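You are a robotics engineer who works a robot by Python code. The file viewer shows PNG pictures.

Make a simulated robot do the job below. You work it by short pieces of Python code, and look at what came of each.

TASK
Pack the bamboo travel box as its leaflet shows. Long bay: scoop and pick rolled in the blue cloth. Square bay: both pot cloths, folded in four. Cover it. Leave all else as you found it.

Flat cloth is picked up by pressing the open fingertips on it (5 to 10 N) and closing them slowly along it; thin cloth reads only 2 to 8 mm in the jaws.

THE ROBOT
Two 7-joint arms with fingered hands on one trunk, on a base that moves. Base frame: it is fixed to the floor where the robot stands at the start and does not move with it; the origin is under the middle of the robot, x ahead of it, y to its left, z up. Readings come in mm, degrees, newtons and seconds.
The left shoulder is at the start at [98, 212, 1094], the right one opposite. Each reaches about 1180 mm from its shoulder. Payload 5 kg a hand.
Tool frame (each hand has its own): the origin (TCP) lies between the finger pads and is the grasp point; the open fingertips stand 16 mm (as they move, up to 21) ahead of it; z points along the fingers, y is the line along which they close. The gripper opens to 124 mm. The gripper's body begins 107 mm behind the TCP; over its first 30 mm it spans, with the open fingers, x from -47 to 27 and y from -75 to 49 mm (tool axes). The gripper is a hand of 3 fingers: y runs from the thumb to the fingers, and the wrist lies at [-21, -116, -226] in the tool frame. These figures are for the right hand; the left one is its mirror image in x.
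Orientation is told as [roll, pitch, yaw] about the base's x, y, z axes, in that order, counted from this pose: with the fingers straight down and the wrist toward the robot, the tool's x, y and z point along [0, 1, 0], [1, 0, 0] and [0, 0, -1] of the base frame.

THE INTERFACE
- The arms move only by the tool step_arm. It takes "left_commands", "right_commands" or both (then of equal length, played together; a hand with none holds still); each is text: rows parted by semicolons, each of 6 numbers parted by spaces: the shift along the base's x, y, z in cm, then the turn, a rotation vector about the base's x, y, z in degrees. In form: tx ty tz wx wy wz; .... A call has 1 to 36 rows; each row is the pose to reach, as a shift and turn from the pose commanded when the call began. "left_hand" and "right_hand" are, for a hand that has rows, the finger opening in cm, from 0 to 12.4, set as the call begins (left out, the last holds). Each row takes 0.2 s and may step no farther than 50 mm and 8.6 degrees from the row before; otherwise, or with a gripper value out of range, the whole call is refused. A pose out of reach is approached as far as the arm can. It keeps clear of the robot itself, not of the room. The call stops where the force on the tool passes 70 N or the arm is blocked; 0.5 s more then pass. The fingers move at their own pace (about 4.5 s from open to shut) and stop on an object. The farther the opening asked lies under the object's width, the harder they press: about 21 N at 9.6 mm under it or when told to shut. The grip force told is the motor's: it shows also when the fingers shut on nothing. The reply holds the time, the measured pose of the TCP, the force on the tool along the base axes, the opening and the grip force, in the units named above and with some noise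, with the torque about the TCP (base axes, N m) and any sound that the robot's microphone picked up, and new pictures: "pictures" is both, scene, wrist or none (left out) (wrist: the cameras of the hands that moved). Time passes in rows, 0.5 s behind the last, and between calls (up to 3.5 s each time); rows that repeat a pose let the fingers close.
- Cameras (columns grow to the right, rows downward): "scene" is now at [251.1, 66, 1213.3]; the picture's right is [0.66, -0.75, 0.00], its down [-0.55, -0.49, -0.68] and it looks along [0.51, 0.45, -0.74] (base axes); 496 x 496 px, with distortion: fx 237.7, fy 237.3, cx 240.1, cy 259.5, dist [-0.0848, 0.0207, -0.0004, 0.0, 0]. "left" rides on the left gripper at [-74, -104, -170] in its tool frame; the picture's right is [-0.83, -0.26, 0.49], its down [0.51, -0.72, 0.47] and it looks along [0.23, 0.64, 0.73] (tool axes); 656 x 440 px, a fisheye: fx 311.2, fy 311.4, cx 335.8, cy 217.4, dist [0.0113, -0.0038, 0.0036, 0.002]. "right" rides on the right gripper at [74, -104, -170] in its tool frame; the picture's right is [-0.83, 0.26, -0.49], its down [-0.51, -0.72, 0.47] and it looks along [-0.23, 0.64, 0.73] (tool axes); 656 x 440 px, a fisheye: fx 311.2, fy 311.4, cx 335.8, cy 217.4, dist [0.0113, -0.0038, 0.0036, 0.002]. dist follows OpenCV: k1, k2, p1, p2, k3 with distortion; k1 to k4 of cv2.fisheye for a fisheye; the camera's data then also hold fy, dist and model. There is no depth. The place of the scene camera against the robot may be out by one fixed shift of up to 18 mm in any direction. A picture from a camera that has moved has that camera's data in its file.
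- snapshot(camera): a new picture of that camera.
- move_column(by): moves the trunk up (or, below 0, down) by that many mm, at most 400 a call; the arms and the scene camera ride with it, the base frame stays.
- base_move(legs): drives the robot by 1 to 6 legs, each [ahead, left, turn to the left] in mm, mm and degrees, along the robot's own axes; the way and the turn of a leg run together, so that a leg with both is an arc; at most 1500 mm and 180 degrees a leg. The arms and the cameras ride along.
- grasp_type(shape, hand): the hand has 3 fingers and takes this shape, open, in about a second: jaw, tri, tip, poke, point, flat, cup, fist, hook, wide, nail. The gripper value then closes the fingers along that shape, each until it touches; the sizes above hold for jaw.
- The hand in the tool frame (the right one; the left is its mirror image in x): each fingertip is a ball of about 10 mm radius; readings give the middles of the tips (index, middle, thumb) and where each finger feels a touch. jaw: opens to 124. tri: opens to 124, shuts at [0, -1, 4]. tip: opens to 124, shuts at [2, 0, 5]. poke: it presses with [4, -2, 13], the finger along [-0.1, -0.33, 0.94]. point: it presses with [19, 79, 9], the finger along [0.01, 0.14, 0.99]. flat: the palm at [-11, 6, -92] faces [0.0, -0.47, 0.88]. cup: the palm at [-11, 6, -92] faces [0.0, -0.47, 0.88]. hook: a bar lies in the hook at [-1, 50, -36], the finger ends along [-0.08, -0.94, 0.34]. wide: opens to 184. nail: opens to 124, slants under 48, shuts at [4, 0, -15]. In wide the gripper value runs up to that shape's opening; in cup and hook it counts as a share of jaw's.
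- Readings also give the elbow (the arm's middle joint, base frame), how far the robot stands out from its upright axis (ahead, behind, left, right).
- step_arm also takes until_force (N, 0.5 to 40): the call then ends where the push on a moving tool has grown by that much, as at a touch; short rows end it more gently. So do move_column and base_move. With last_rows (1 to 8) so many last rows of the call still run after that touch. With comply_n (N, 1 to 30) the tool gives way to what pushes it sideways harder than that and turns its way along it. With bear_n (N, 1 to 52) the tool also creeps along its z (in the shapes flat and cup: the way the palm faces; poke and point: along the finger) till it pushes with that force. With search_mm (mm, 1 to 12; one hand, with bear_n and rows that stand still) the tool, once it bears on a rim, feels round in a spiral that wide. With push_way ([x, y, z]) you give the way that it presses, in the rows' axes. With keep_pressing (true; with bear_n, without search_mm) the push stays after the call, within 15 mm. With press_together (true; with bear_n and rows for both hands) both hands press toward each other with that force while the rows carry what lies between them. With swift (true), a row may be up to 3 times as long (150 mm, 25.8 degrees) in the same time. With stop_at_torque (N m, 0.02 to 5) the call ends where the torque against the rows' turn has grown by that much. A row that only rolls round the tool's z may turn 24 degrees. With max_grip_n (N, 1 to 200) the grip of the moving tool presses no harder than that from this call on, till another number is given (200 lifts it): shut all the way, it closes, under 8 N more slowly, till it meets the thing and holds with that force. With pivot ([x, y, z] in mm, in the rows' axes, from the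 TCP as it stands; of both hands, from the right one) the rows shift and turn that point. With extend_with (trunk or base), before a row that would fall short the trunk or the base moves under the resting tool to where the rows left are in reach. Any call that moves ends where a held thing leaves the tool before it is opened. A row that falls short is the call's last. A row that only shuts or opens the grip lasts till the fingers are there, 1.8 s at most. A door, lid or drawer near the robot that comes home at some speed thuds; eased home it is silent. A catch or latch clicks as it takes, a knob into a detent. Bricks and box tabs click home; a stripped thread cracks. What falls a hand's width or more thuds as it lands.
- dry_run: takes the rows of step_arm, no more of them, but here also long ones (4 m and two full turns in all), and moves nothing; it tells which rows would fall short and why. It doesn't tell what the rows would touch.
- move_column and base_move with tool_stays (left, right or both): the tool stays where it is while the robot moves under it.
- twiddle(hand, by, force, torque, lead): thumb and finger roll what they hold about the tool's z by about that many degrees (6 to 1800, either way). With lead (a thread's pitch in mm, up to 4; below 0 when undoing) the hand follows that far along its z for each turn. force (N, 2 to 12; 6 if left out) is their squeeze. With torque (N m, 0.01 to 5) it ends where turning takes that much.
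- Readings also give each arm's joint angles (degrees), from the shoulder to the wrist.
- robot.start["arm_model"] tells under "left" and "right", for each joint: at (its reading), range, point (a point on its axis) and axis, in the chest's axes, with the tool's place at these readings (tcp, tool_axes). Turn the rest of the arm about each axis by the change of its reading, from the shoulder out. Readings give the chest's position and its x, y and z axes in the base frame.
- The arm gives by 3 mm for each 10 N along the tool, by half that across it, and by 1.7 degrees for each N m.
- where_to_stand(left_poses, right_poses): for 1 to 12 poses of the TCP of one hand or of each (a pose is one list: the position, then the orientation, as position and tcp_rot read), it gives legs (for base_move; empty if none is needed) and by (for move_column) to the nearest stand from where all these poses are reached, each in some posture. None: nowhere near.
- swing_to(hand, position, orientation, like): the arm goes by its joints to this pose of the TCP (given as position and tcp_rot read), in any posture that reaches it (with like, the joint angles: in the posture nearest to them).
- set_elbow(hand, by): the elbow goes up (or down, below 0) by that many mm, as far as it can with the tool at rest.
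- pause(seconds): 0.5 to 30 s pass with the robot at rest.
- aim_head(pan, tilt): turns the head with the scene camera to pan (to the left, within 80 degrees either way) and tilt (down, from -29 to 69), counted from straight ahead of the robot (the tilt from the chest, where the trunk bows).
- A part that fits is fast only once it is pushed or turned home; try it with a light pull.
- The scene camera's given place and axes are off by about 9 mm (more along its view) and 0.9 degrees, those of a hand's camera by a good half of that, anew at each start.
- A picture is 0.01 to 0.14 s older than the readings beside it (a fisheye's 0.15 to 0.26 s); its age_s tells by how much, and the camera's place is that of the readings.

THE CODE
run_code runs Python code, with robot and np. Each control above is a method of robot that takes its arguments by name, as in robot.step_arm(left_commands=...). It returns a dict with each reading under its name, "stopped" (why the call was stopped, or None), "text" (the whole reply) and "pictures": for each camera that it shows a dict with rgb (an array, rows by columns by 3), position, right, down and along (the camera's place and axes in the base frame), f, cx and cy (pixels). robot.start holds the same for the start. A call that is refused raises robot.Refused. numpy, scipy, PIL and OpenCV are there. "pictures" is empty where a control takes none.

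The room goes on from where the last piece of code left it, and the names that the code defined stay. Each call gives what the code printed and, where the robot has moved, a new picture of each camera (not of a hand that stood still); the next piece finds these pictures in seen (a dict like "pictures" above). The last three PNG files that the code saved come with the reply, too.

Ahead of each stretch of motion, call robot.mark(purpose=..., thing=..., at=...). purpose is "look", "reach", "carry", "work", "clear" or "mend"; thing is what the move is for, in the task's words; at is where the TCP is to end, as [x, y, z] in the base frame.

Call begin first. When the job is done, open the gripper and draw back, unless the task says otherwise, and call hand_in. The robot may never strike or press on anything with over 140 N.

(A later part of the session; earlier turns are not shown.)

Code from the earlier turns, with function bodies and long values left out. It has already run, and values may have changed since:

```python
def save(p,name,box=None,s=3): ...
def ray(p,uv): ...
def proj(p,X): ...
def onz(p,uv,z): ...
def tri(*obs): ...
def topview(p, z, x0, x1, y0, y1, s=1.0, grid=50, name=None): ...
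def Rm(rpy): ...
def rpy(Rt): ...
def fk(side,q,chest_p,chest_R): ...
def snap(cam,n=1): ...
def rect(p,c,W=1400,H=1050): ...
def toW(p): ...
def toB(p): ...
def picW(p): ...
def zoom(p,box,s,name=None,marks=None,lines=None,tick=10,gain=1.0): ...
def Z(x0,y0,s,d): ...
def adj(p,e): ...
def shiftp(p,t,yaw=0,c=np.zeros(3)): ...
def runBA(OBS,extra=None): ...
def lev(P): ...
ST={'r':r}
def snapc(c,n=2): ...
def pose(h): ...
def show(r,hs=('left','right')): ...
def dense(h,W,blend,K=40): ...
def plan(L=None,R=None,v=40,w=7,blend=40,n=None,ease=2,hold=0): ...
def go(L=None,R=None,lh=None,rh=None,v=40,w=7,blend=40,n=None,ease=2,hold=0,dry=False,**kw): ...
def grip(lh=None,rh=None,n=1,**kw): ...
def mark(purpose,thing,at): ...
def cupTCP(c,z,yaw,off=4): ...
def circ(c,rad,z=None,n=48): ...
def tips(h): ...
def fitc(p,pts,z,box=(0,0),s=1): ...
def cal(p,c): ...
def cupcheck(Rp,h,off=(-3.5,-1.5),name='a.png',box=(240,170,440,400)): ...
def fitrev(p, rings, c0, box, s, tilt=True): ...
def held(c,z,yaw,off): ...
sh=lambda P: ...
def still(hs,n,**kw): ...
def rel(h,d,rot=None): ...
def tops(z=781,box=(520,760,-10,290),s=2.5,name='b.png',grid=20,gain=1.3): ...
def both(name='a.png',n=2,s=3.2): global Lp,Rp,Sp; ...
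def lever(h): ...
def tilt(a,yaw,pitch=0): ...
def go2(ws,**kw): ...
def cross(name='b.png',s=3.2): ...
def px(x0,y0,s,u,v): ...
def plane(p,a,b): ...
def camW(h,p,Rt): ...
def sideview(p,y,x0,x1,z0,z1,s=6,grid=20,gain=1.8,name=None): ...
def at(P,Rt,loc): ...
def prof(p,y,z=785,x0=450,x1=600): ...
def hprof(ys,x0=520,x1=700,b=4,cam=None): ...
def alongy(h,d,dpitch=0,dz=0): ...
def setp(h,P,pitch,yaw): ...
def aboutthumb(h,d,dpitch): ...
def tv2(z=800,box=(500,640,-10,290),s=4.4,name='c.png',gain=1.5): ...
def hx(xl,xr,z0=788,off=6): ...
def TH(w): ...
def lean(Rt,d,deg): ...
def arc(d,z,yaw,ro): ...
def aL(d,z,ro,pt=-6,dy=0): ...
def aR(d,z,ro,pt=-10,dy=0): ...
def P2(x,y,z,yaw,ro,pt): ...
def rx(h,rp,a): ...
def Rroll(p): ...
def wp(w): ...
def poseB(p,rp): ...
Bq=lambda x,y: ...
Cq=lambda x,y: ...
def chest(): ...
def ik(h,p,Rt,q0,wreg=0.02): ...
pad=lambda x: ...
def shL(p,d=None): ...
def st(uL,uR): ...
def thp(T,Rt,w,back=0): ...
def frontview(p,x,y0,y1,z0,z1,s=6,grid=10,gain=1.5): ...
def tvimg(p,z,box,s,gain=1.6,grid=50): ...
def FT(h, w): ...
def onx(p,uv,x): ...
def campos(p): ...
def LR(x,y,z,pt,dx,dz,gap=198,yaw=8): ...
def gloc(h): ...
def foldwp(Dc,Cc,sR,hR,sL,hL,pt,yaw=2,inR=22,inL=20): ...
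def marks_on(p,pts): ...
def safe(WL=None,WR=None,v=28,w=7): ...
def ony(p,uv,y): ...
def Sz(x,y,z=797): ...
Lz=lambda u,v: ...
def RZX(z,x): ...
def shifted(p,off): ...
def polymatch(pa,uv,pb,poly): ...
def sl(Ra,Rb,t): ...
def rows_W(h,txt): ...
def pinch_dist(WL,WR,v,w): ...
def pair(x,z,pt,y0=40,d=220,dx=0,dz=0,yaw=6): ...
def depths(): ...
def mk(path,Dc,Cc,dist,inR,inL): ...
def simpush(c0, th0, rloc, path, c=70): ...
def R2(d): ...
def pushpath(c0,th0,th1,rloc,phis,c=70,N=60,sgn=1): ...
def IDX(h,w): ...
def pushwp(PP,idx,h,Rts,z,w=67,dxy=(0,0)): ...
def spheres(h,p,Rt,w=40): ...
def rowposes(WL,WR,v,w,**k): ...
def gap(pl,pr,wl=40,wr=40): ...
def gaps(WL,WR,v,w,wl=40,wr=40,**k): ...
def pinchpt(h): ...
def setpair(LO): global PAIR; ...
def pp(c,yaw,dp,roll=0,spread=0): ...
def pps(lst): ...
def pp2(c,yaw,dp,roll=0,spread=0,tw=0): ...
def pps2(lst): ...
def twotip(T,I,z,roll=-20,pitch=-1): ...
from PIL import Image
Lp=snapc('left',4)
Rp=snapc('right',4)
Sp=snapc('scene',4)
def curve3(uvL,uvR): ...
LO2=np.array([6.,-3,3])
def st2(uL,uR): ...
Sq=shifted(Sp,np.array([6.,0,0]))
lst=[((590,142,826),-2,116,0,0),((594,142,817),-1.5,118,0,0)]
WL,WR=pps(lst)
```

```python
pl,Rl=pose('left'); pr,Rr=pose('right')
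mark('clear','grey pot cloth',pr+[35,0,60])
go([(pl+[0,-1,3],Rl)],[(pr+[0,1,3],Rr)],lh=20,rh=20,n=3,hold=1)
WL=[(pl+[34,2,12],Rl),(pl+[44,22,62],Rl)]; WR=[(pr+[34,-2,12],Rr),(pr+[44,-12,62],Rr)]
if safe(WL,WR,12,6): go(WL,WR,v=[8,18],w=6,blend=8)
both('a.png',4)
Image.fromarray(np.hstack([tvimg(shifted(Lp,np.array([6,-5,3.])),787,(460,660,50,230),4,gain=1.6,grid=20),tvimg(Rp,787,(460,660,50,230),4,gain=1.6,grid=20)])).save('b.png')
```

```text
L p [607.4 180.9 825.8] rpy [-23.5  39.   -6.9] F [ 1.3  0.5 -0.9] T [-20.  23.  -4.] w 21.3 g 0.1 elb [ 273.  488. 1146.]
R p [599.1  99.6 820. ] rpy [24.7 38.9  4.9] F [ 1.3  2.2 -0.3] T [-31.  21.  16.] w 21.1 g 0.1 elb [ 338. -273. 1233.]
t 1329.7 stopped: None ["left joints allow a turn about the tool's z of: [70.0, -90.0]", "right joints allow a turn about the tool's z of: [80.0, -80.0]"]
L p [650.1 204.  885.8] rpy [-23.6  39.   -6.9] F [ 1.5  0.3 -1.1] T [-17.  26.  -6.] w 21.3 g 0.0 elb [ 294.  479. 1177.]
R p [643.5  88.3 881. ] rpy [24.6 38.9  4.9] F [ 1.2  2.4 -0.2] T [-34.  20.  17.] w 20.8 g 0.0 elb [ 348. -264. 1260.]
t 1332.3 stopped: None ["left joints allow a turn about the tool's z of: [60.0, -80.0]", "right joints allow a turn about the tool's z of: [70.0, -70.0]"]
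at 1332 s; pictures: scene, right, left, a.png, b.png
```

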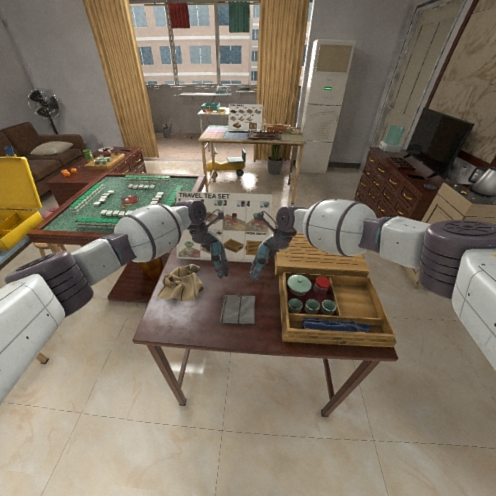

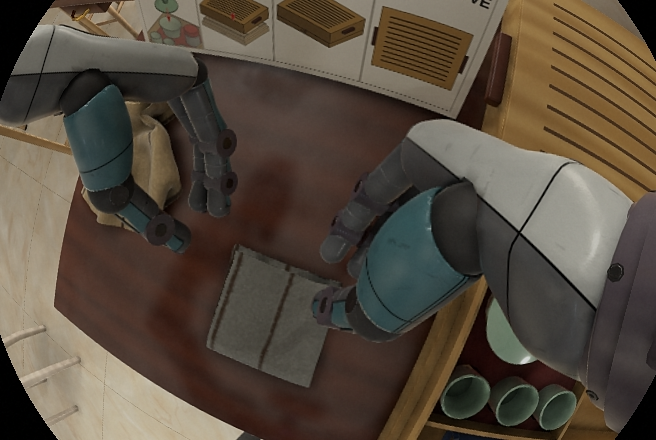

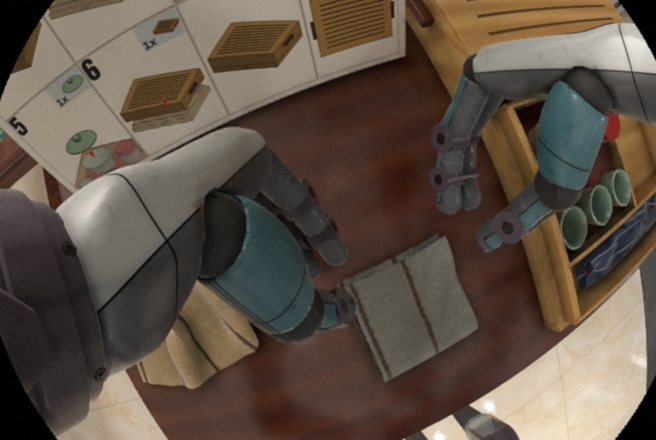

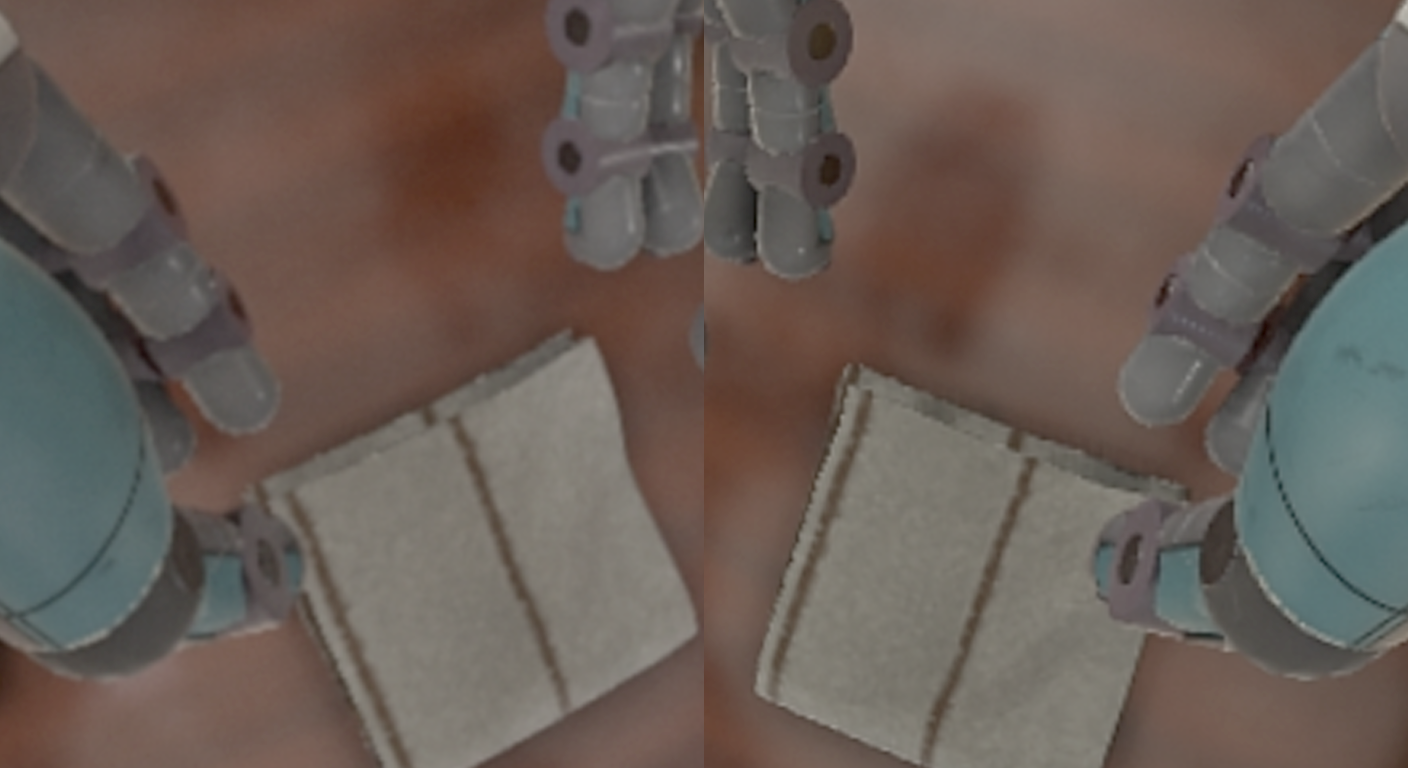

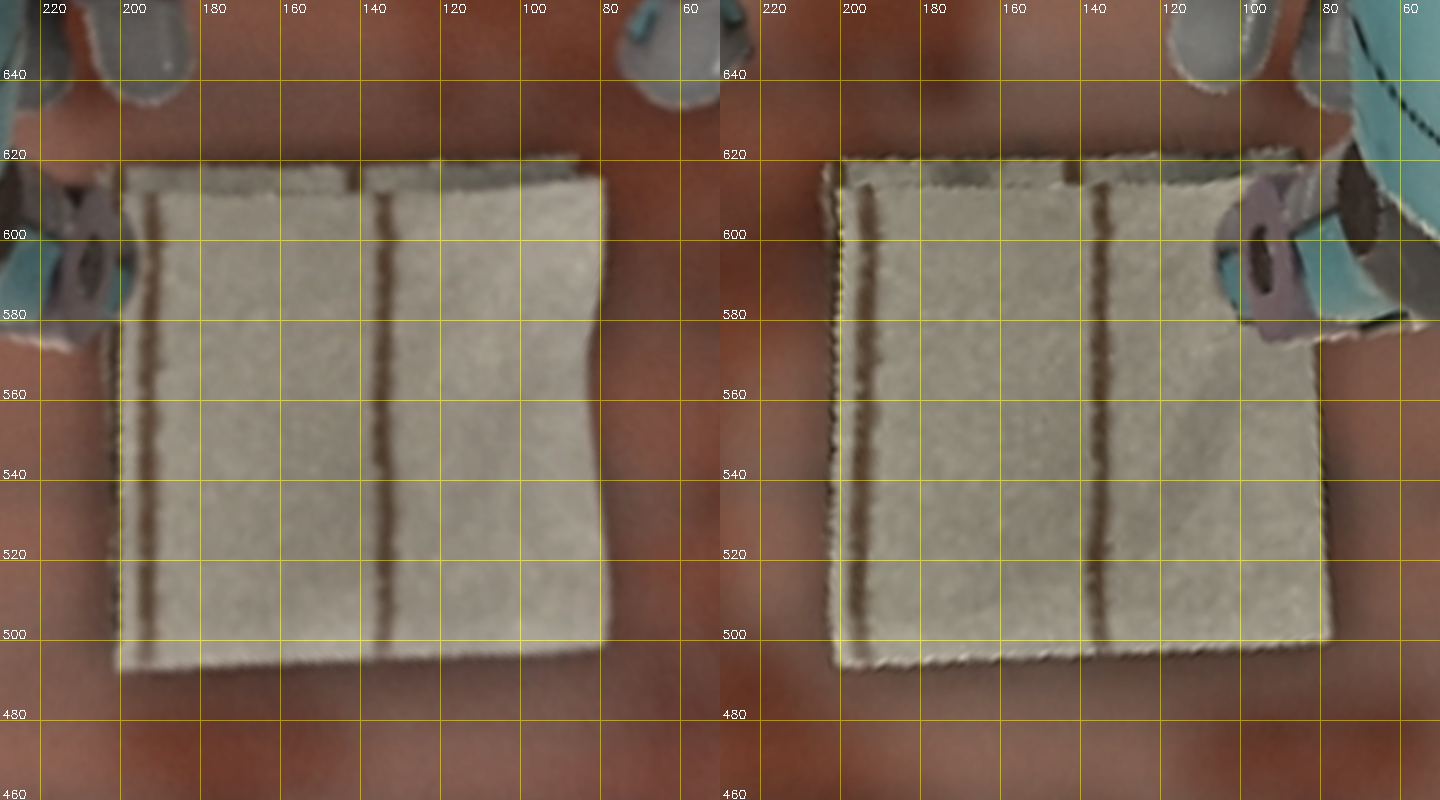

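```python
WR=[[610,85,885,12,20,35],[555,125,860,0,0,100],[543,141,835,0,-1,120],[543,141,812,0,-1,120]]
WL=[[560,275,905,-12,12,-12],[420,335,900,-3,-18,-15],[350,360,885,0,-32,-16],[335,365,880,0,-36,-16]]
print(min(g[0] for g in gaps(WL,WR,30,7.5,30,64)))
print(gap(wp(WL[-1]),wp([446,150,797,0,-1,-60]),36,64))
if safe(WL,WR,30,7.5):
    mark('reach','grey pot cloth',(543,141,798))
    go(WL,WR,v=[30,30,22,12],w=7.5,rh=68,lh=44,blend=20)
    go(None,[[543,141,790,0,-1,120]],v=3,until_force=3)
    print(tips('right'))
both('a.png',2)
Image.fromarray(zoom(Sp,(170,270,310,370),6.5,gain=1.7,tick=0)).save('s.png')
```

```text
64
(76, 7, 3)
L p [335.  364.6 879.6] rpy [ -0.4 -36.  -15.8] F [1.  0.4 0.8] T [  2.  21. -17.] w 42.4 g 0.1 elb [ -86.  753. 1238.]
R p [543.5 140.9 811.9] rpy [ -0.1  -0.8 119.9] F [ 0.4  0.8 -0.4] T [-11.  10.   9.] w 65.5 g 0.1 elb [ 323. -248. 1176.]
t 1337.4 stopped: None ["left joints allow a turn about the tool's z of: [40.0, -150.0]", "right joints allow a turn about the tool's z of: [50.0, -100.0]"]
R p [543.  141.1 797.7] rpy [ -0.2  -1.  119.8] F [0.9 0.5 2.3] T [ 3. 17.  7.] w 67.3 g 0.1 elb [ 322. -243. 1170.]
t 1339.6 stopped: stopped in row 9 (right hand): the force on the tool changed by as much as was asked; the commanded pose now lies on the row's line, as far along as the tool got ["right joints allow a turn about the tool's z of: [50.0, -100.0]", "stopped in row 9 (right hand): the force on the tool changed by as much as was asked; the commanded pose now lies on the row's line, as far along as the tool got"]
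[[514.2 173.7 793.8]
 [534.5 187.1 793.5]
 [564.8 102.3 793. ]]
at 1340 s; pictures: scene, right, left, a.png, s.png
```

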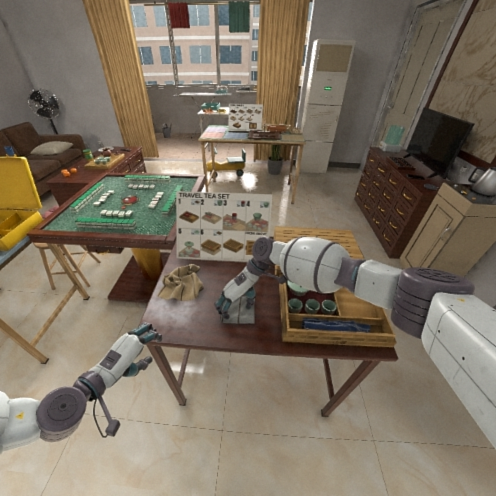

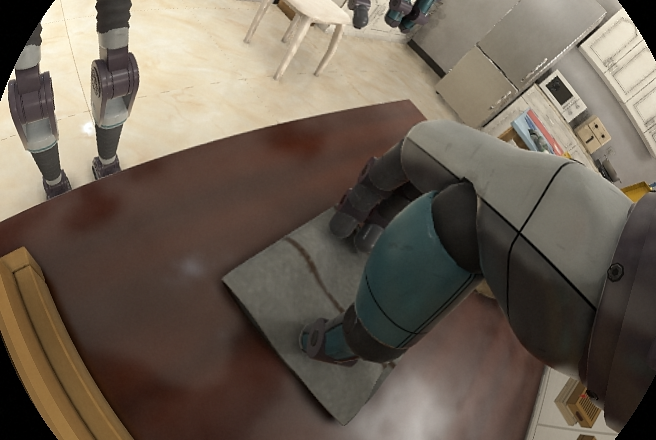

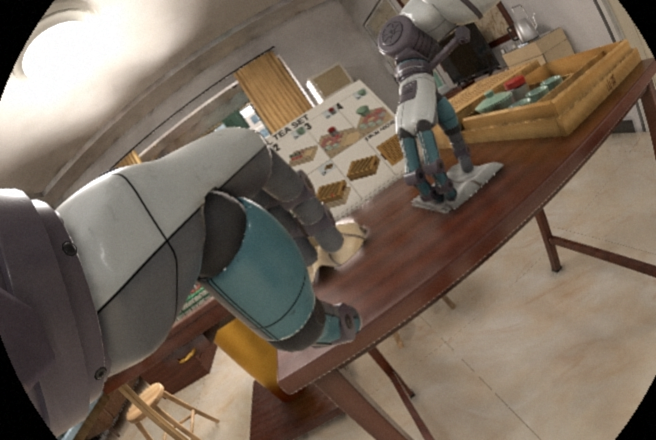

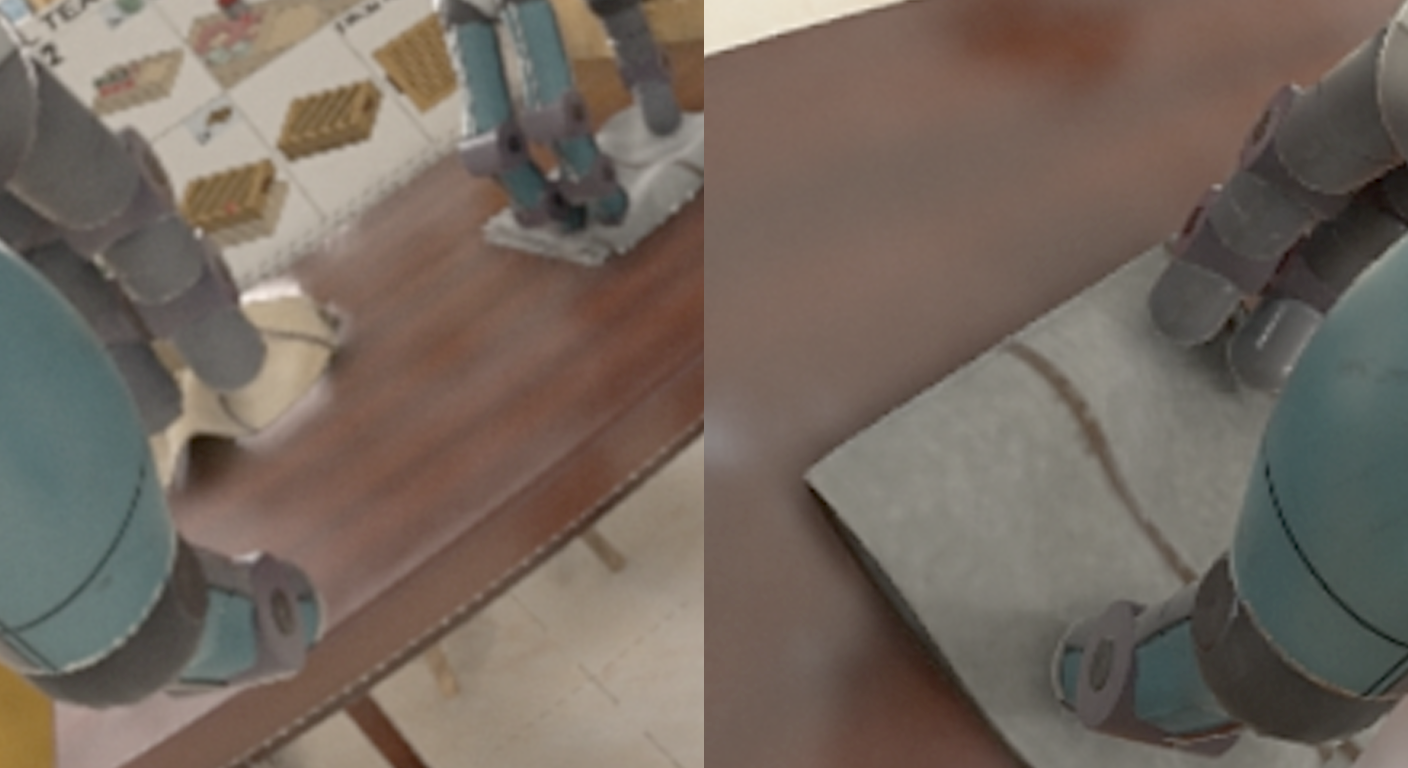

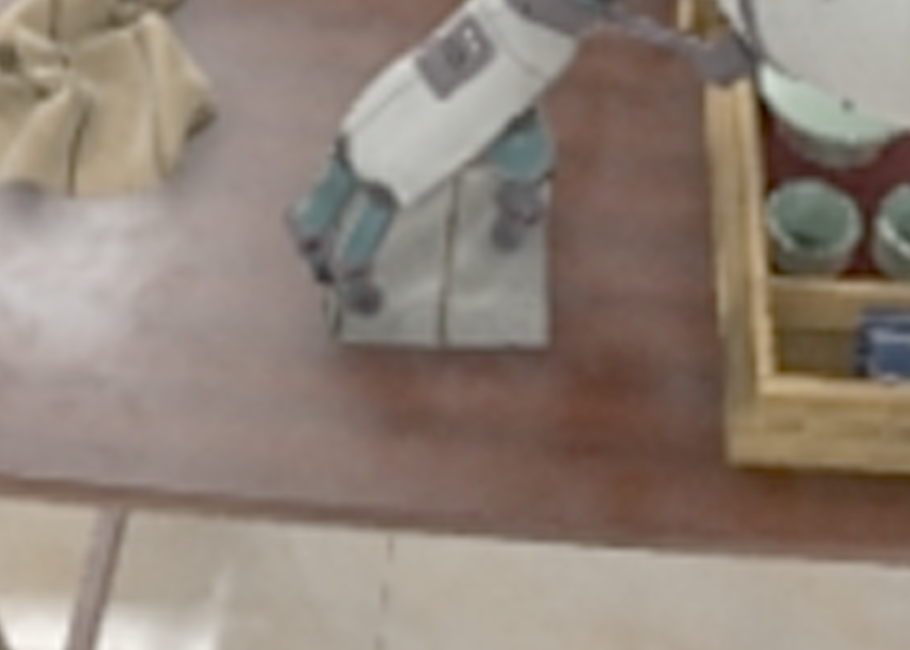

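```python
z=pose('right')[0][2]
WR=[[530,143,z,0,-1,75],[510,146,z,0,-1,30],[480,149,z,0,-1,-30],[446,150,z,0,-1,-60]]
print(safe(None,WR,8,6))
print(ST['r']['right_joints'] if 'right_joints' in ST['r'] else [k for k in ST['r']])
print([ (j['range']) for j in robot.start['arm_model']['right']['joints']] if 'joints' in robot.start['arm_model']['right'] else robot.start['arm_model']['right'].keys())
```

```text
True
['stopped', 'text', 'time_s', 'left_position', 'left_tcp_rot', 'left_wrist_force', 'left_ft_torque', 'left_gripper_width', 'left_gripper_force', 'left_shape', 'left_fingertips', 'left_joint angles', 'left_elbow', 'right_position', 'right_tcp_rot', 'right_wrist_force', 'right_ft_torque', 'right_gripper_width', 'right_gripper_force', 'right_shape', 'right_fingertips', 'right_joint angles', 'right_elbow', "right joints allow a turn about the tool's z of", 'trunk travel left (down, up)', 'robot x, y, heading', 'stands out', 'chest position', 'chest axes', 'head pan, tilt', 'stopped in row 9 (right hand)', 'pictures']
dict_keys(['at', 'range', 'point', 'axis', 'slides', 'tcp', 'tool_axes'])
at 1340 s; pictures: scene
```

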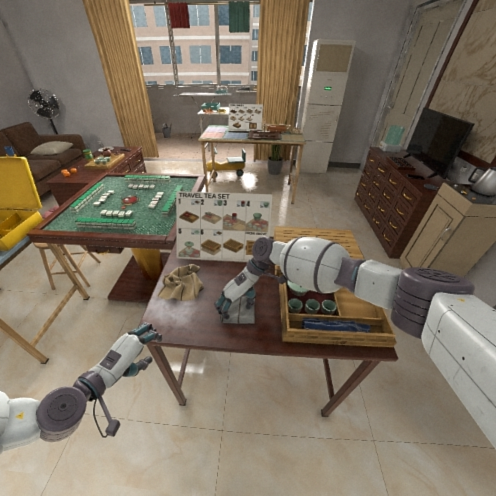

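```python
print(ST['r']['right_joint angles'], robot.start['arm_model']['right']['range'])
mark('carry','grey pot cloth',(446,150,797))
WR=[[530,143,z,0,-1,75],[510,146,z,0,-1,30]]
go(None,WR,v=8,w=5,blend=8,ease=1.5,bear_n=6,push_way=[0,0,-1])
print(ST['r']['right_joint angles']); print(tips('right'))
both('a.png',2)
Image.fromarray(zoom(Sp,(170,270,310,370),6.5,gain=1.7,tick=0)).save('s.png')
```

```text
[73.3, 18.2, -90.6, 63.4, 111.8, -64.0, -86.8] [[-66.0, 170.0], [-23.0, 147.0], [-147.0, 147.0], [2.0, 144.0], [-164.0, 164.0], [-115.0, 115.0], [-172.0, 172.0]]
R p [510.3 146.4 797.6] rpy [ 0.1 -1.4 30.5] F [1.2 0.8 5.4] T [-7. -8.  6.] w 67.5 g 0.0 elb [ 242. -333. 1101.]
t 1344.2 stopped: None ["right joints allow a turn about the tool's z of: [130.0, -200.0]"]
[59.9, 29.5, -83.6, 98.5, 25.4, -54.4, 51.0]
[[543.6 175.1 794.2]
 [556.2 155.6 793.7]
 [471.6 124.3 793.6]]
at 1344 s; pictures: scene, right, a.png, s.png
```

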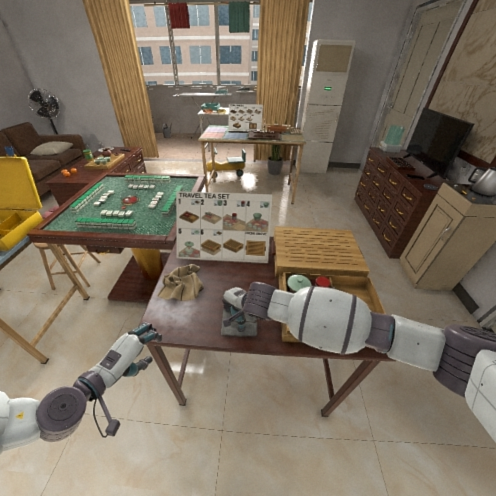

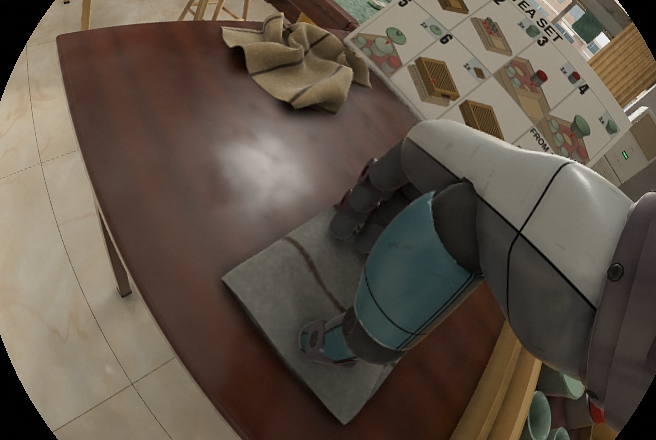

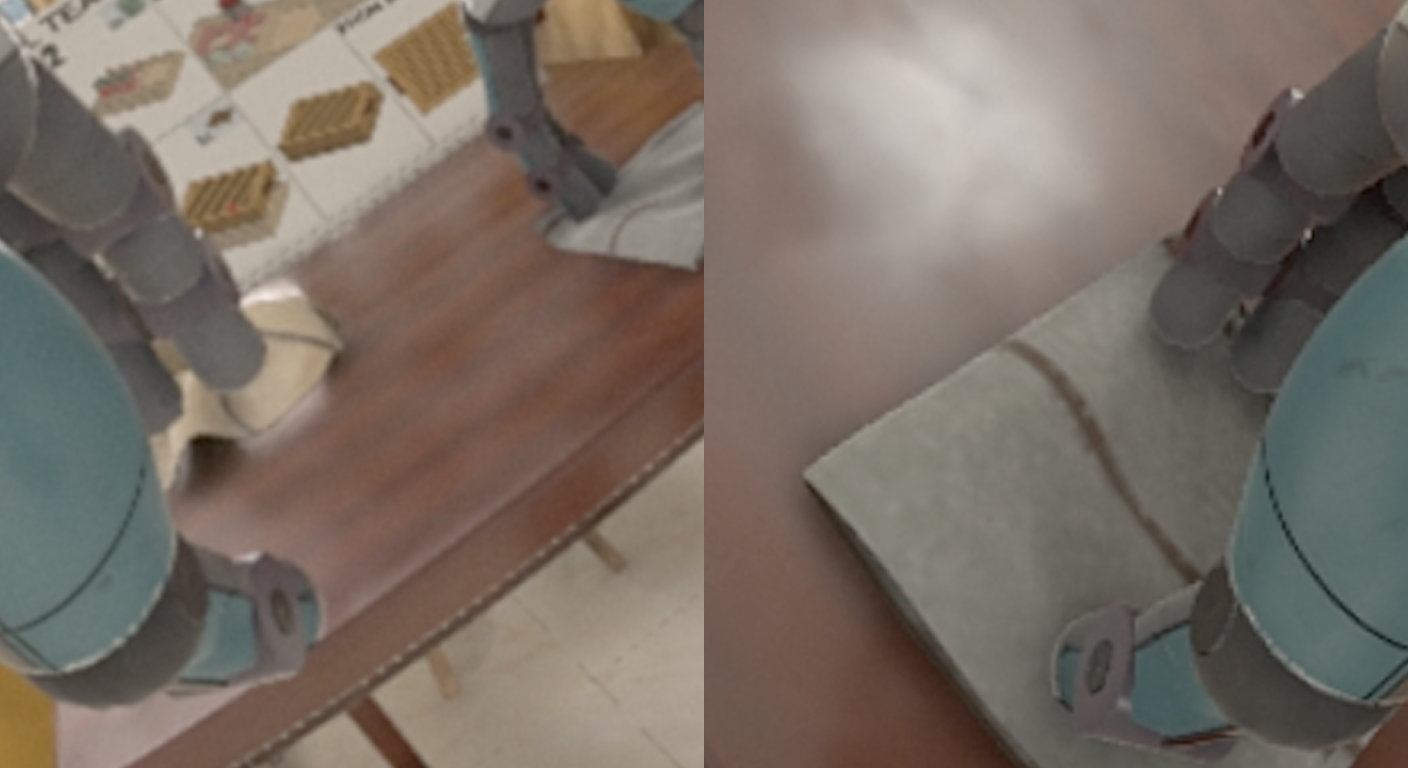

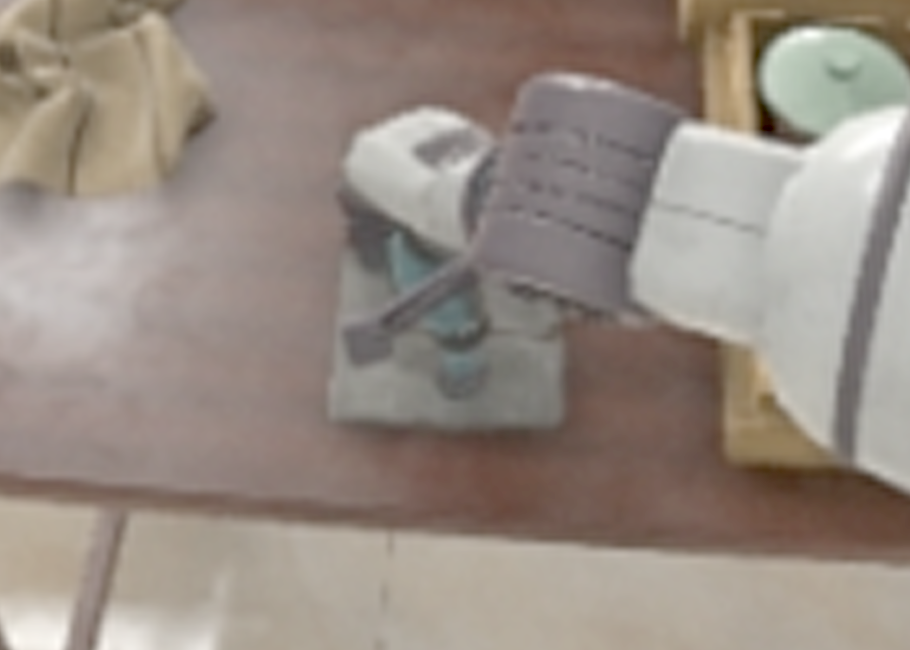

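```python
z=pose('right')[0][2]
WR=[[484,149,z,0,-1,-30],[462,150,z,0,-1,-61],[446,150,z,0,-1,-61]]
if safe(None,WR,8,5):
    go(None,WR,v=8,w=5,blend=8,ease=1.5,bear_n=6,push_way=[0,0,-1])
print(tips('right'))
both('a.png',3)
Sq=shifted(Sp,np.array([6.,0,0]))
Image.fromarray(np.hstack([tvimg(shL(Lp),786,(350,540,60,240),3,gain=1.5,grid=20),tvimg(Rp,786,(350,540,60,240),3,gain=1.5,grid=20),tvimg(Sq,786,(350,540,60,240),3,gain=1.6,grid=20)])).save('b.png')
```

```text
R p [446.7 149.5 798.5] rpy [  0.4  -0.7 -61.3] F [1.1 0.5 7. ] T [-18.   4.  -2.] w 63.0 g 1.4 elb [100. -99. 937.]
t 1349.2 stopped: None ["right joints allow a turn about the tool's z of: [30.0, -310.0]"]
[[474.6 116.9 793.9]
 [453.7 105.  794.4]
 [428.8 185.  793.8]]
at 1350 s; pictures: scene, right, a.png, b.png
```

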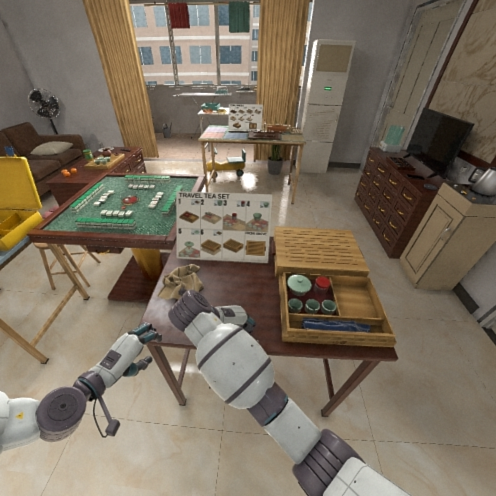

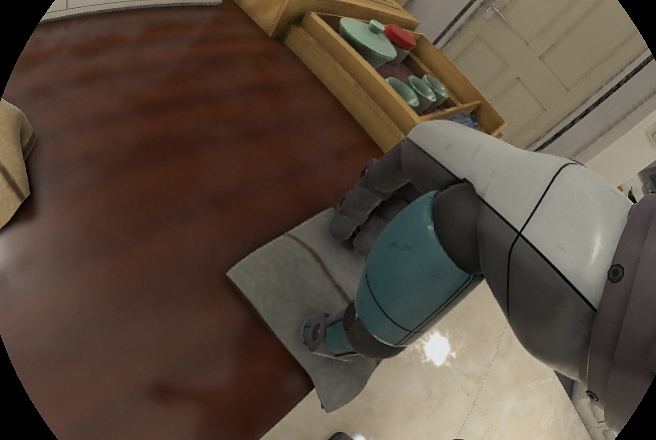

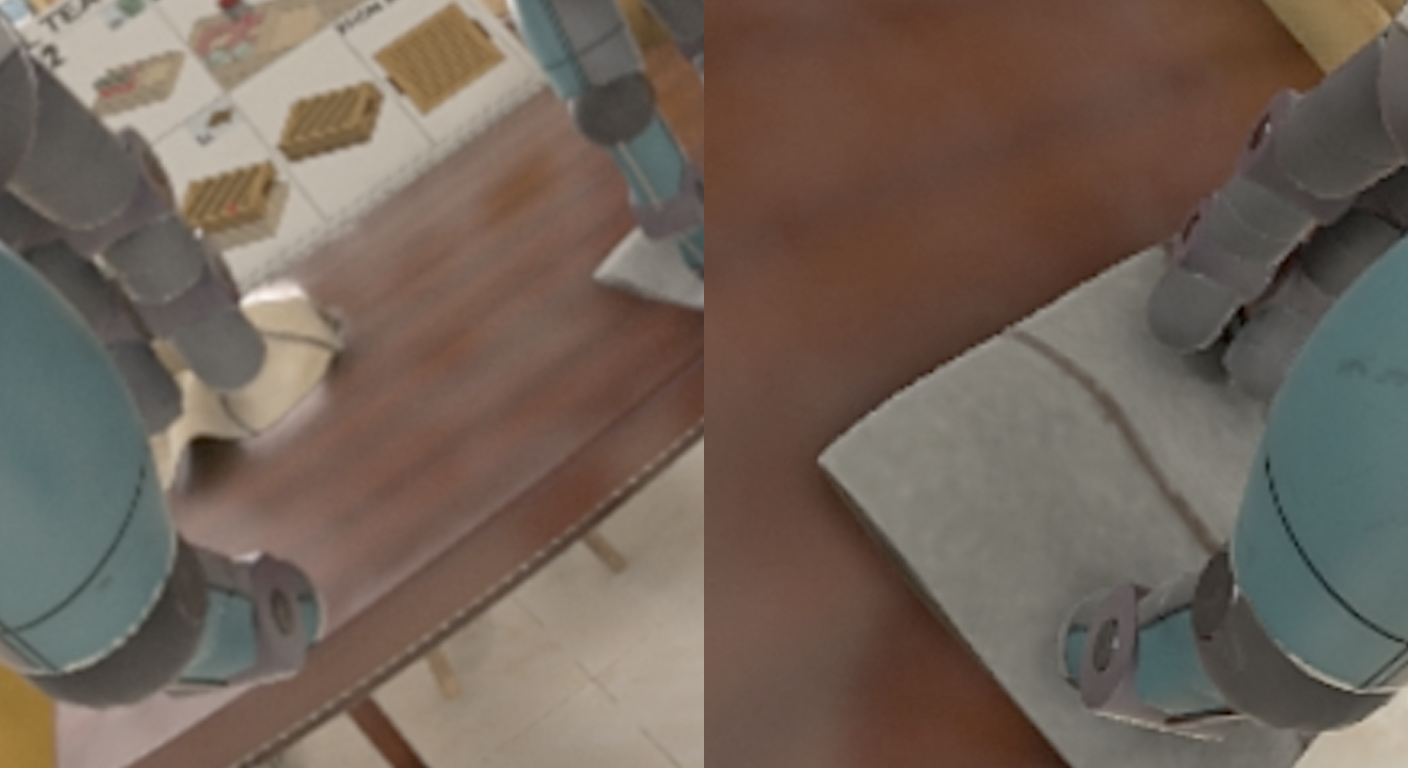

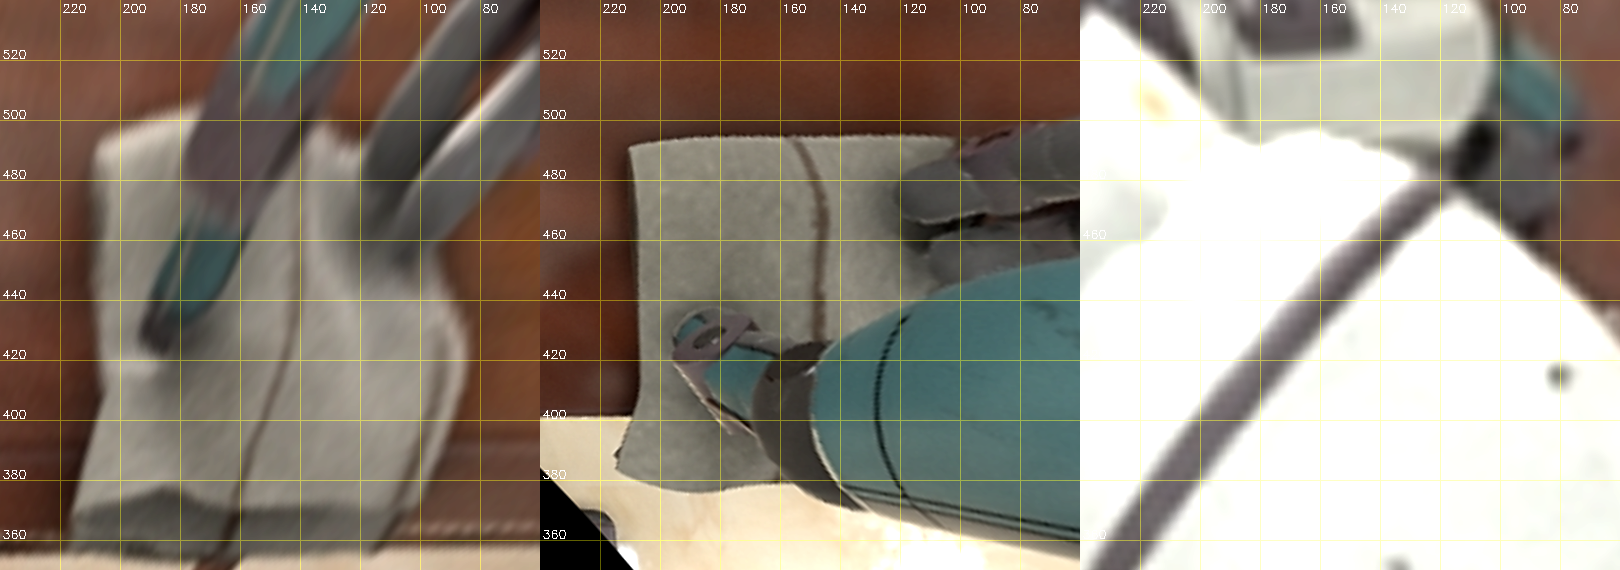

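```python
RR=Rm([0,-74,20]); RL=Rm([0,-74,-20])
TR=np.array([386,110,750.]); TL=np.array([386,191,750.])+LO2
WR=[[446.5,150,822,0,-1,-60],[440,135,860,0,-10,-35],[385,100,862,0,-42,8],thp(TR+[-52,-18,0],RR,50)]
WL=[[335,365,880,0,-36,-16],[332,345,872,0,-40,-17],[330,275,838,0,-56,-19],thp(TL+[-52,18,0],RL,50)]
print(min(g[0] for g in gaps(WL,WR,24,7,50,60)))
if safe(WL,WR,24,7):
    mark('reach','grey pot cloth corners',WR[-1][0])
    go(None,WR[:1],v=12,ease=1)
    go(WL[1:],WR[1:],v=24,w=7,lh=50,rh=50,blend=25)
both('a.png',4)
Sq=shifted(Sp,np.array([6.,0,0]))
Image.fromarray(np.hstack([zoom(Lp,(290,150,490,350),4.4,gain=1.7,tick=10),zoom(Rp,(170,150,370,350),4.4,gain=1.7,tick=10)])).save('b.png')
Image.fromarray(tvimg(Sq,786,(350,550,40,260),3.5,gain=1.6,grid=20)).save('s.png')
```

```text
50
R p [445.1 149.5 818.9] rpy [  0.   -1.  -60.1] F [ 0.3  0.4 -0.5] T [-11.   2.  -1.] w 66.8 g 0.1 elb [ 66. -60. 927.]
t 1351.0 stopped: None ["right joints allow a turn about the tool's z of: [20.0, -310.0]"]
L p [345.5 204.1 788.9] rpy [ -0.3 -74.  -19.8] F [1.7 0.6 1.5] T [ 11.  20. -32.] w 48.0 g 0.0 elb [ -80.  602. 1006.]
R p [340.3  94.6 785.6] rpy [ -1.4 -74.   21.2] F [ 1.9 -1.  -1.8] T [  7. -31.  36.] w 51.6 g 0.1 elb [   3. -371.  969.]
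t 1355.4 stopped: None ["left joints allow a turn about the tool's z of: [160.0, -210.0]", "right joints allow a turn about the tool's z of: [90.0, -80.0]"]
at 1355 s; pictures: scene, right, left, a.png, b.png, s.png
```

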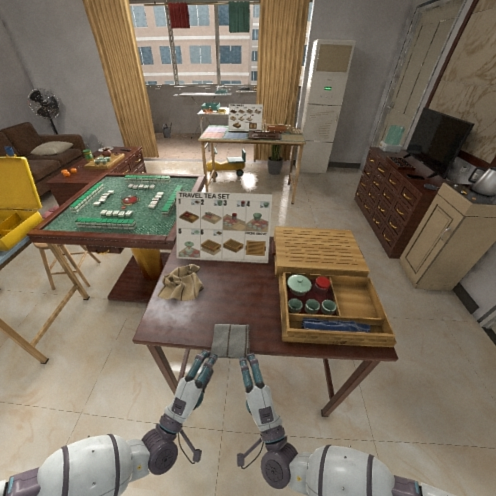

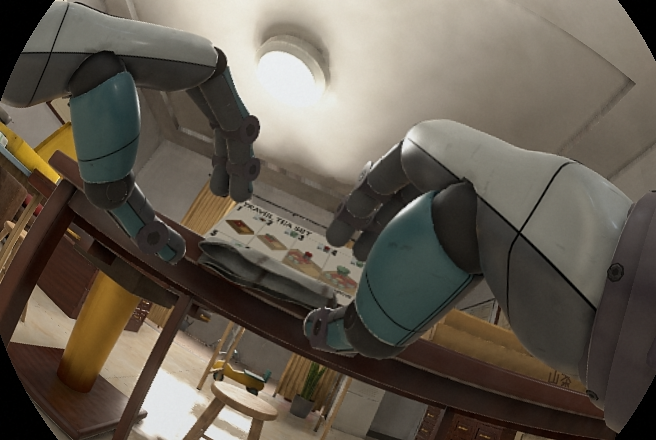

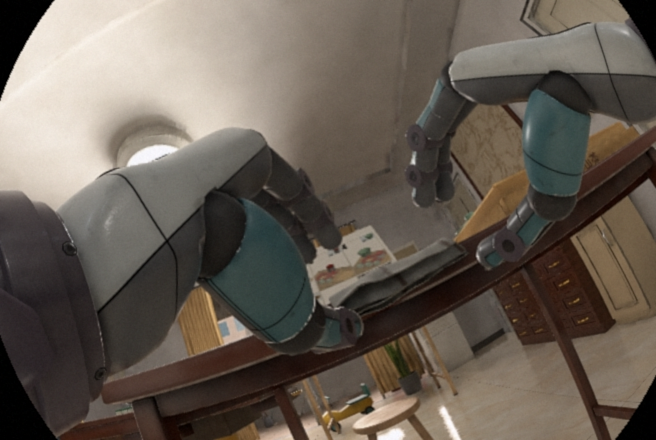

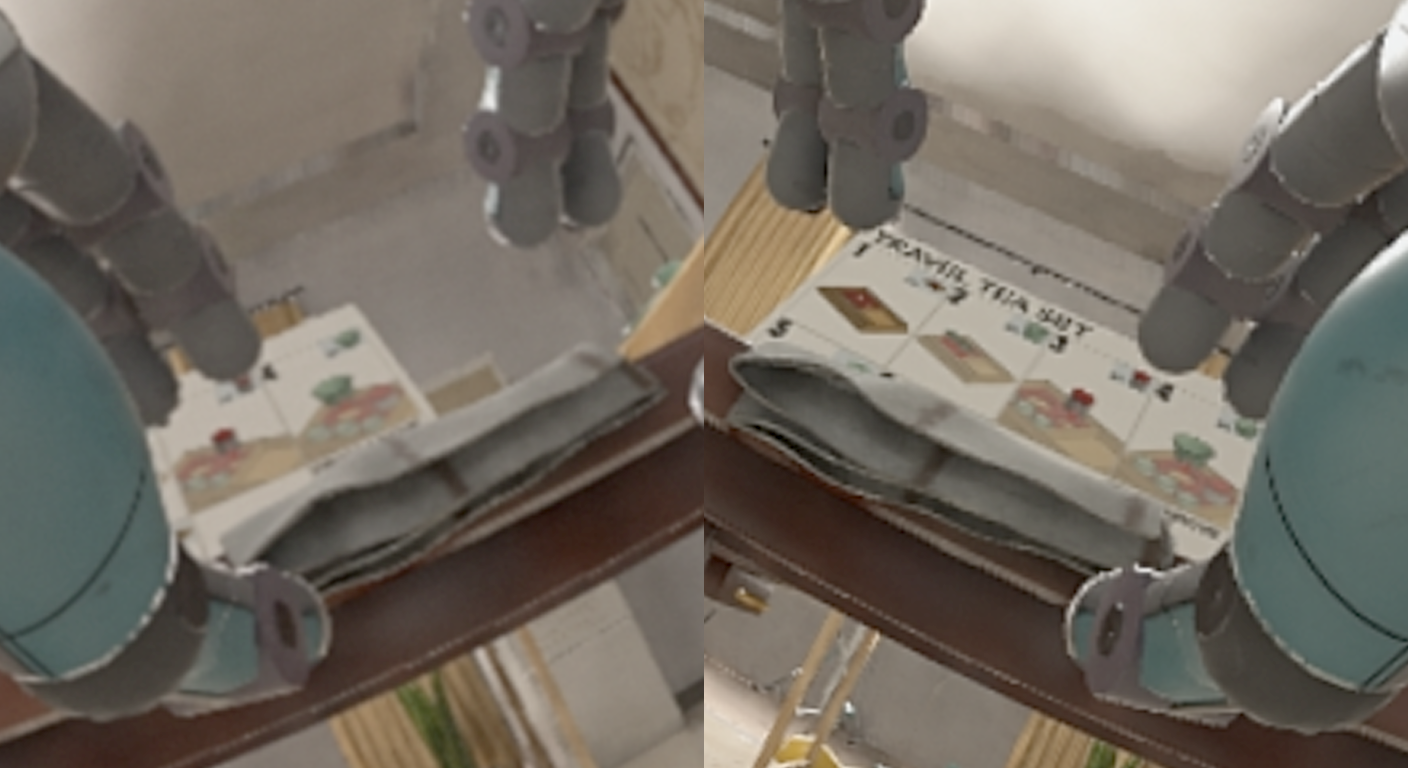

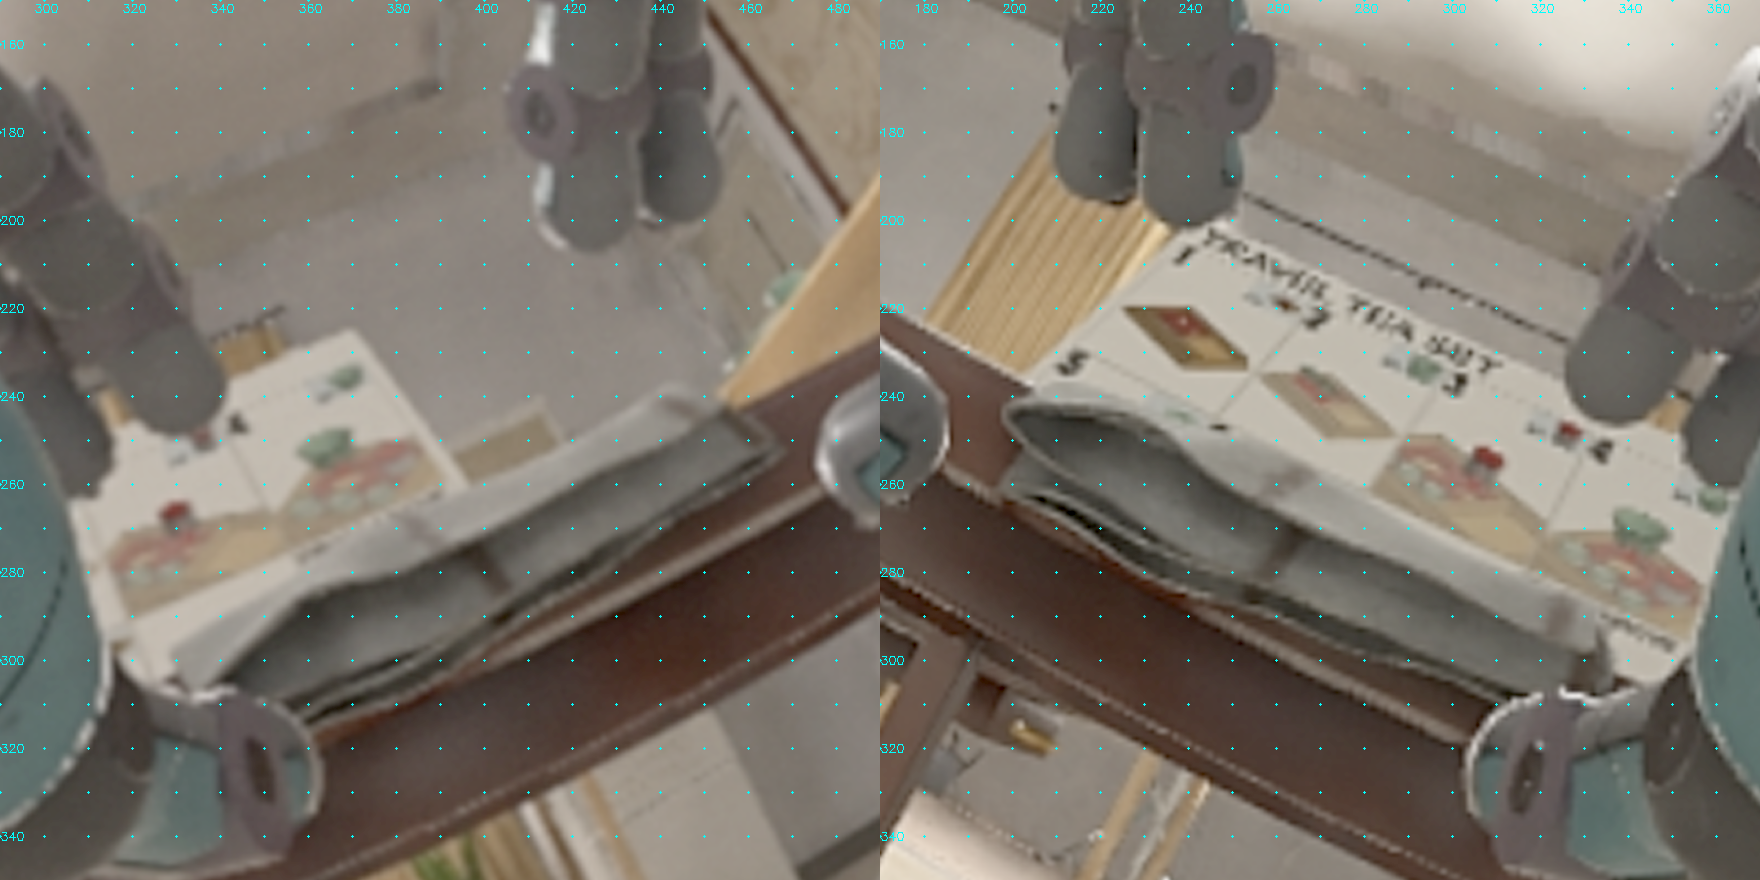

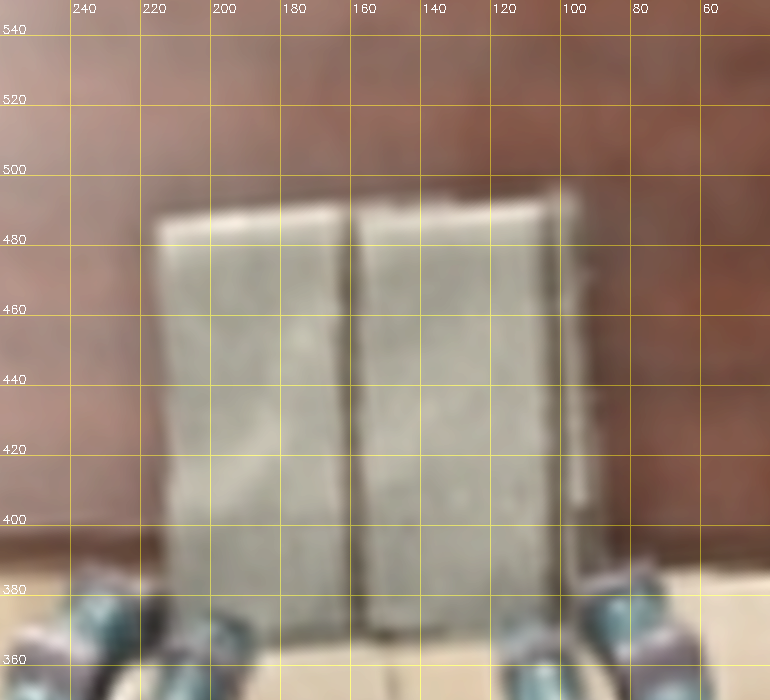

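```python
for a,b in [((467,253),(333,314)),((404,291),(254,286)),((398,274),(264,270)),((455,242),(333,297)),((362,313),(215,266))]: print(st2(a,b))
print([onx(Rp,uv,372).round(0) for uv in [(197,263),(200,243),(254,287),(312,309)]])
print([onx(shifted(Lp,LO2),uv,372).round(0) for uv in [(467,253),(404,292),(362,315)]])
print(tips('left')-LO2,tips('right'))
```

```text
(array([391.8,  86.2, 766.5]), array([0.2, 0.2]))
(array([385.8, 154.8, 759.9]), array([0.9, 0.9]))
(array([384.2, 153.2, 775.1]), array([0.6, 0.6]))
(array([390. ,  92. , 779.8]), array([0.2, 0.2]))
(array([386.4, 193.6, 758.9]), array([0.1, 0.1]))
[array([372., 203., 752.]), array([372., 210., 768.]), array([372., 151., 756.]), array([372., 103., 761.])]
[array([372.,  95., 764.]), array([372., 158., 758.]), array([372., 195., 756.])]
[[350.2 194.6 817.3]
 [358.3 217.2 817.8]
 [333.4 209.3 750.4]] [[351.4 108.6 817.2]
 [358.8  84.7 818.2]
 [334.6  92.2 750.6]]
at 1355 s; pictures: none, as the robot has not moved
```

```python
RR=Rm([0,-76,21]); RL=Rm([0,-76,-21])
def thpair(x,z,w,yr=108,yl=191): return thp(np.array([x,yl,z])+LO2,RL,w), thp(np.array([x,yr,z],float),RR,w)
a0,b0=thpair(350,740,50,95,204); a,b=thpair(385,740,50)
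print(gaps([a0,a],[b0,b],10,5,50,50))
if safe([a0,a],[b0,b],10,5):
    mark('reach','grey pot cloth corners',b[0])
    go([a0,a],[b0,b],v=10,w=5,blend=8,ease=1)
    print(tips('left')-LO2,tips('right'))
both('a.png',3)
```

```text
[(53, 0, 0), (52, 0, 0), (50, 0, 0), (45, 0, 0), (38, 0, 0), (32, 0, 0), (27, 0, 0), (26, 0, 0)]
L p [395.7 185.7 778.6] rpy [  0.1 -75.9 -20.9] F [1.8 0.4 1.6] T [ 11.  19. -30.] w 48.0 g 0.0 elb [-46. 573. 986.]
R p [390.1 109.3 775.4] rpy [  0.9 -75.7  20. ] F [ 1.7 -1.1 -1.6] T [  5. -29.  37.] w 51.6 g 0.1 elb [  31. -344.  962.]
t 1357.2 stopped: None ["left joints allow a turn about the tool's z of: [160.0, -60.0]", "right joints allow a turn about the tool's z of: [80.0, -90.0]"]
[[399.2 176.4 807.4]
 [407.6 198.9 808. ]
 [384.8 190.7 739.9]] [[400.2 122.9 807.5]
 [408.   99.1 808.2]
 [385.3 107.5 740.2]]
at 1357 s; pictures: scene, right, left, a.png
```

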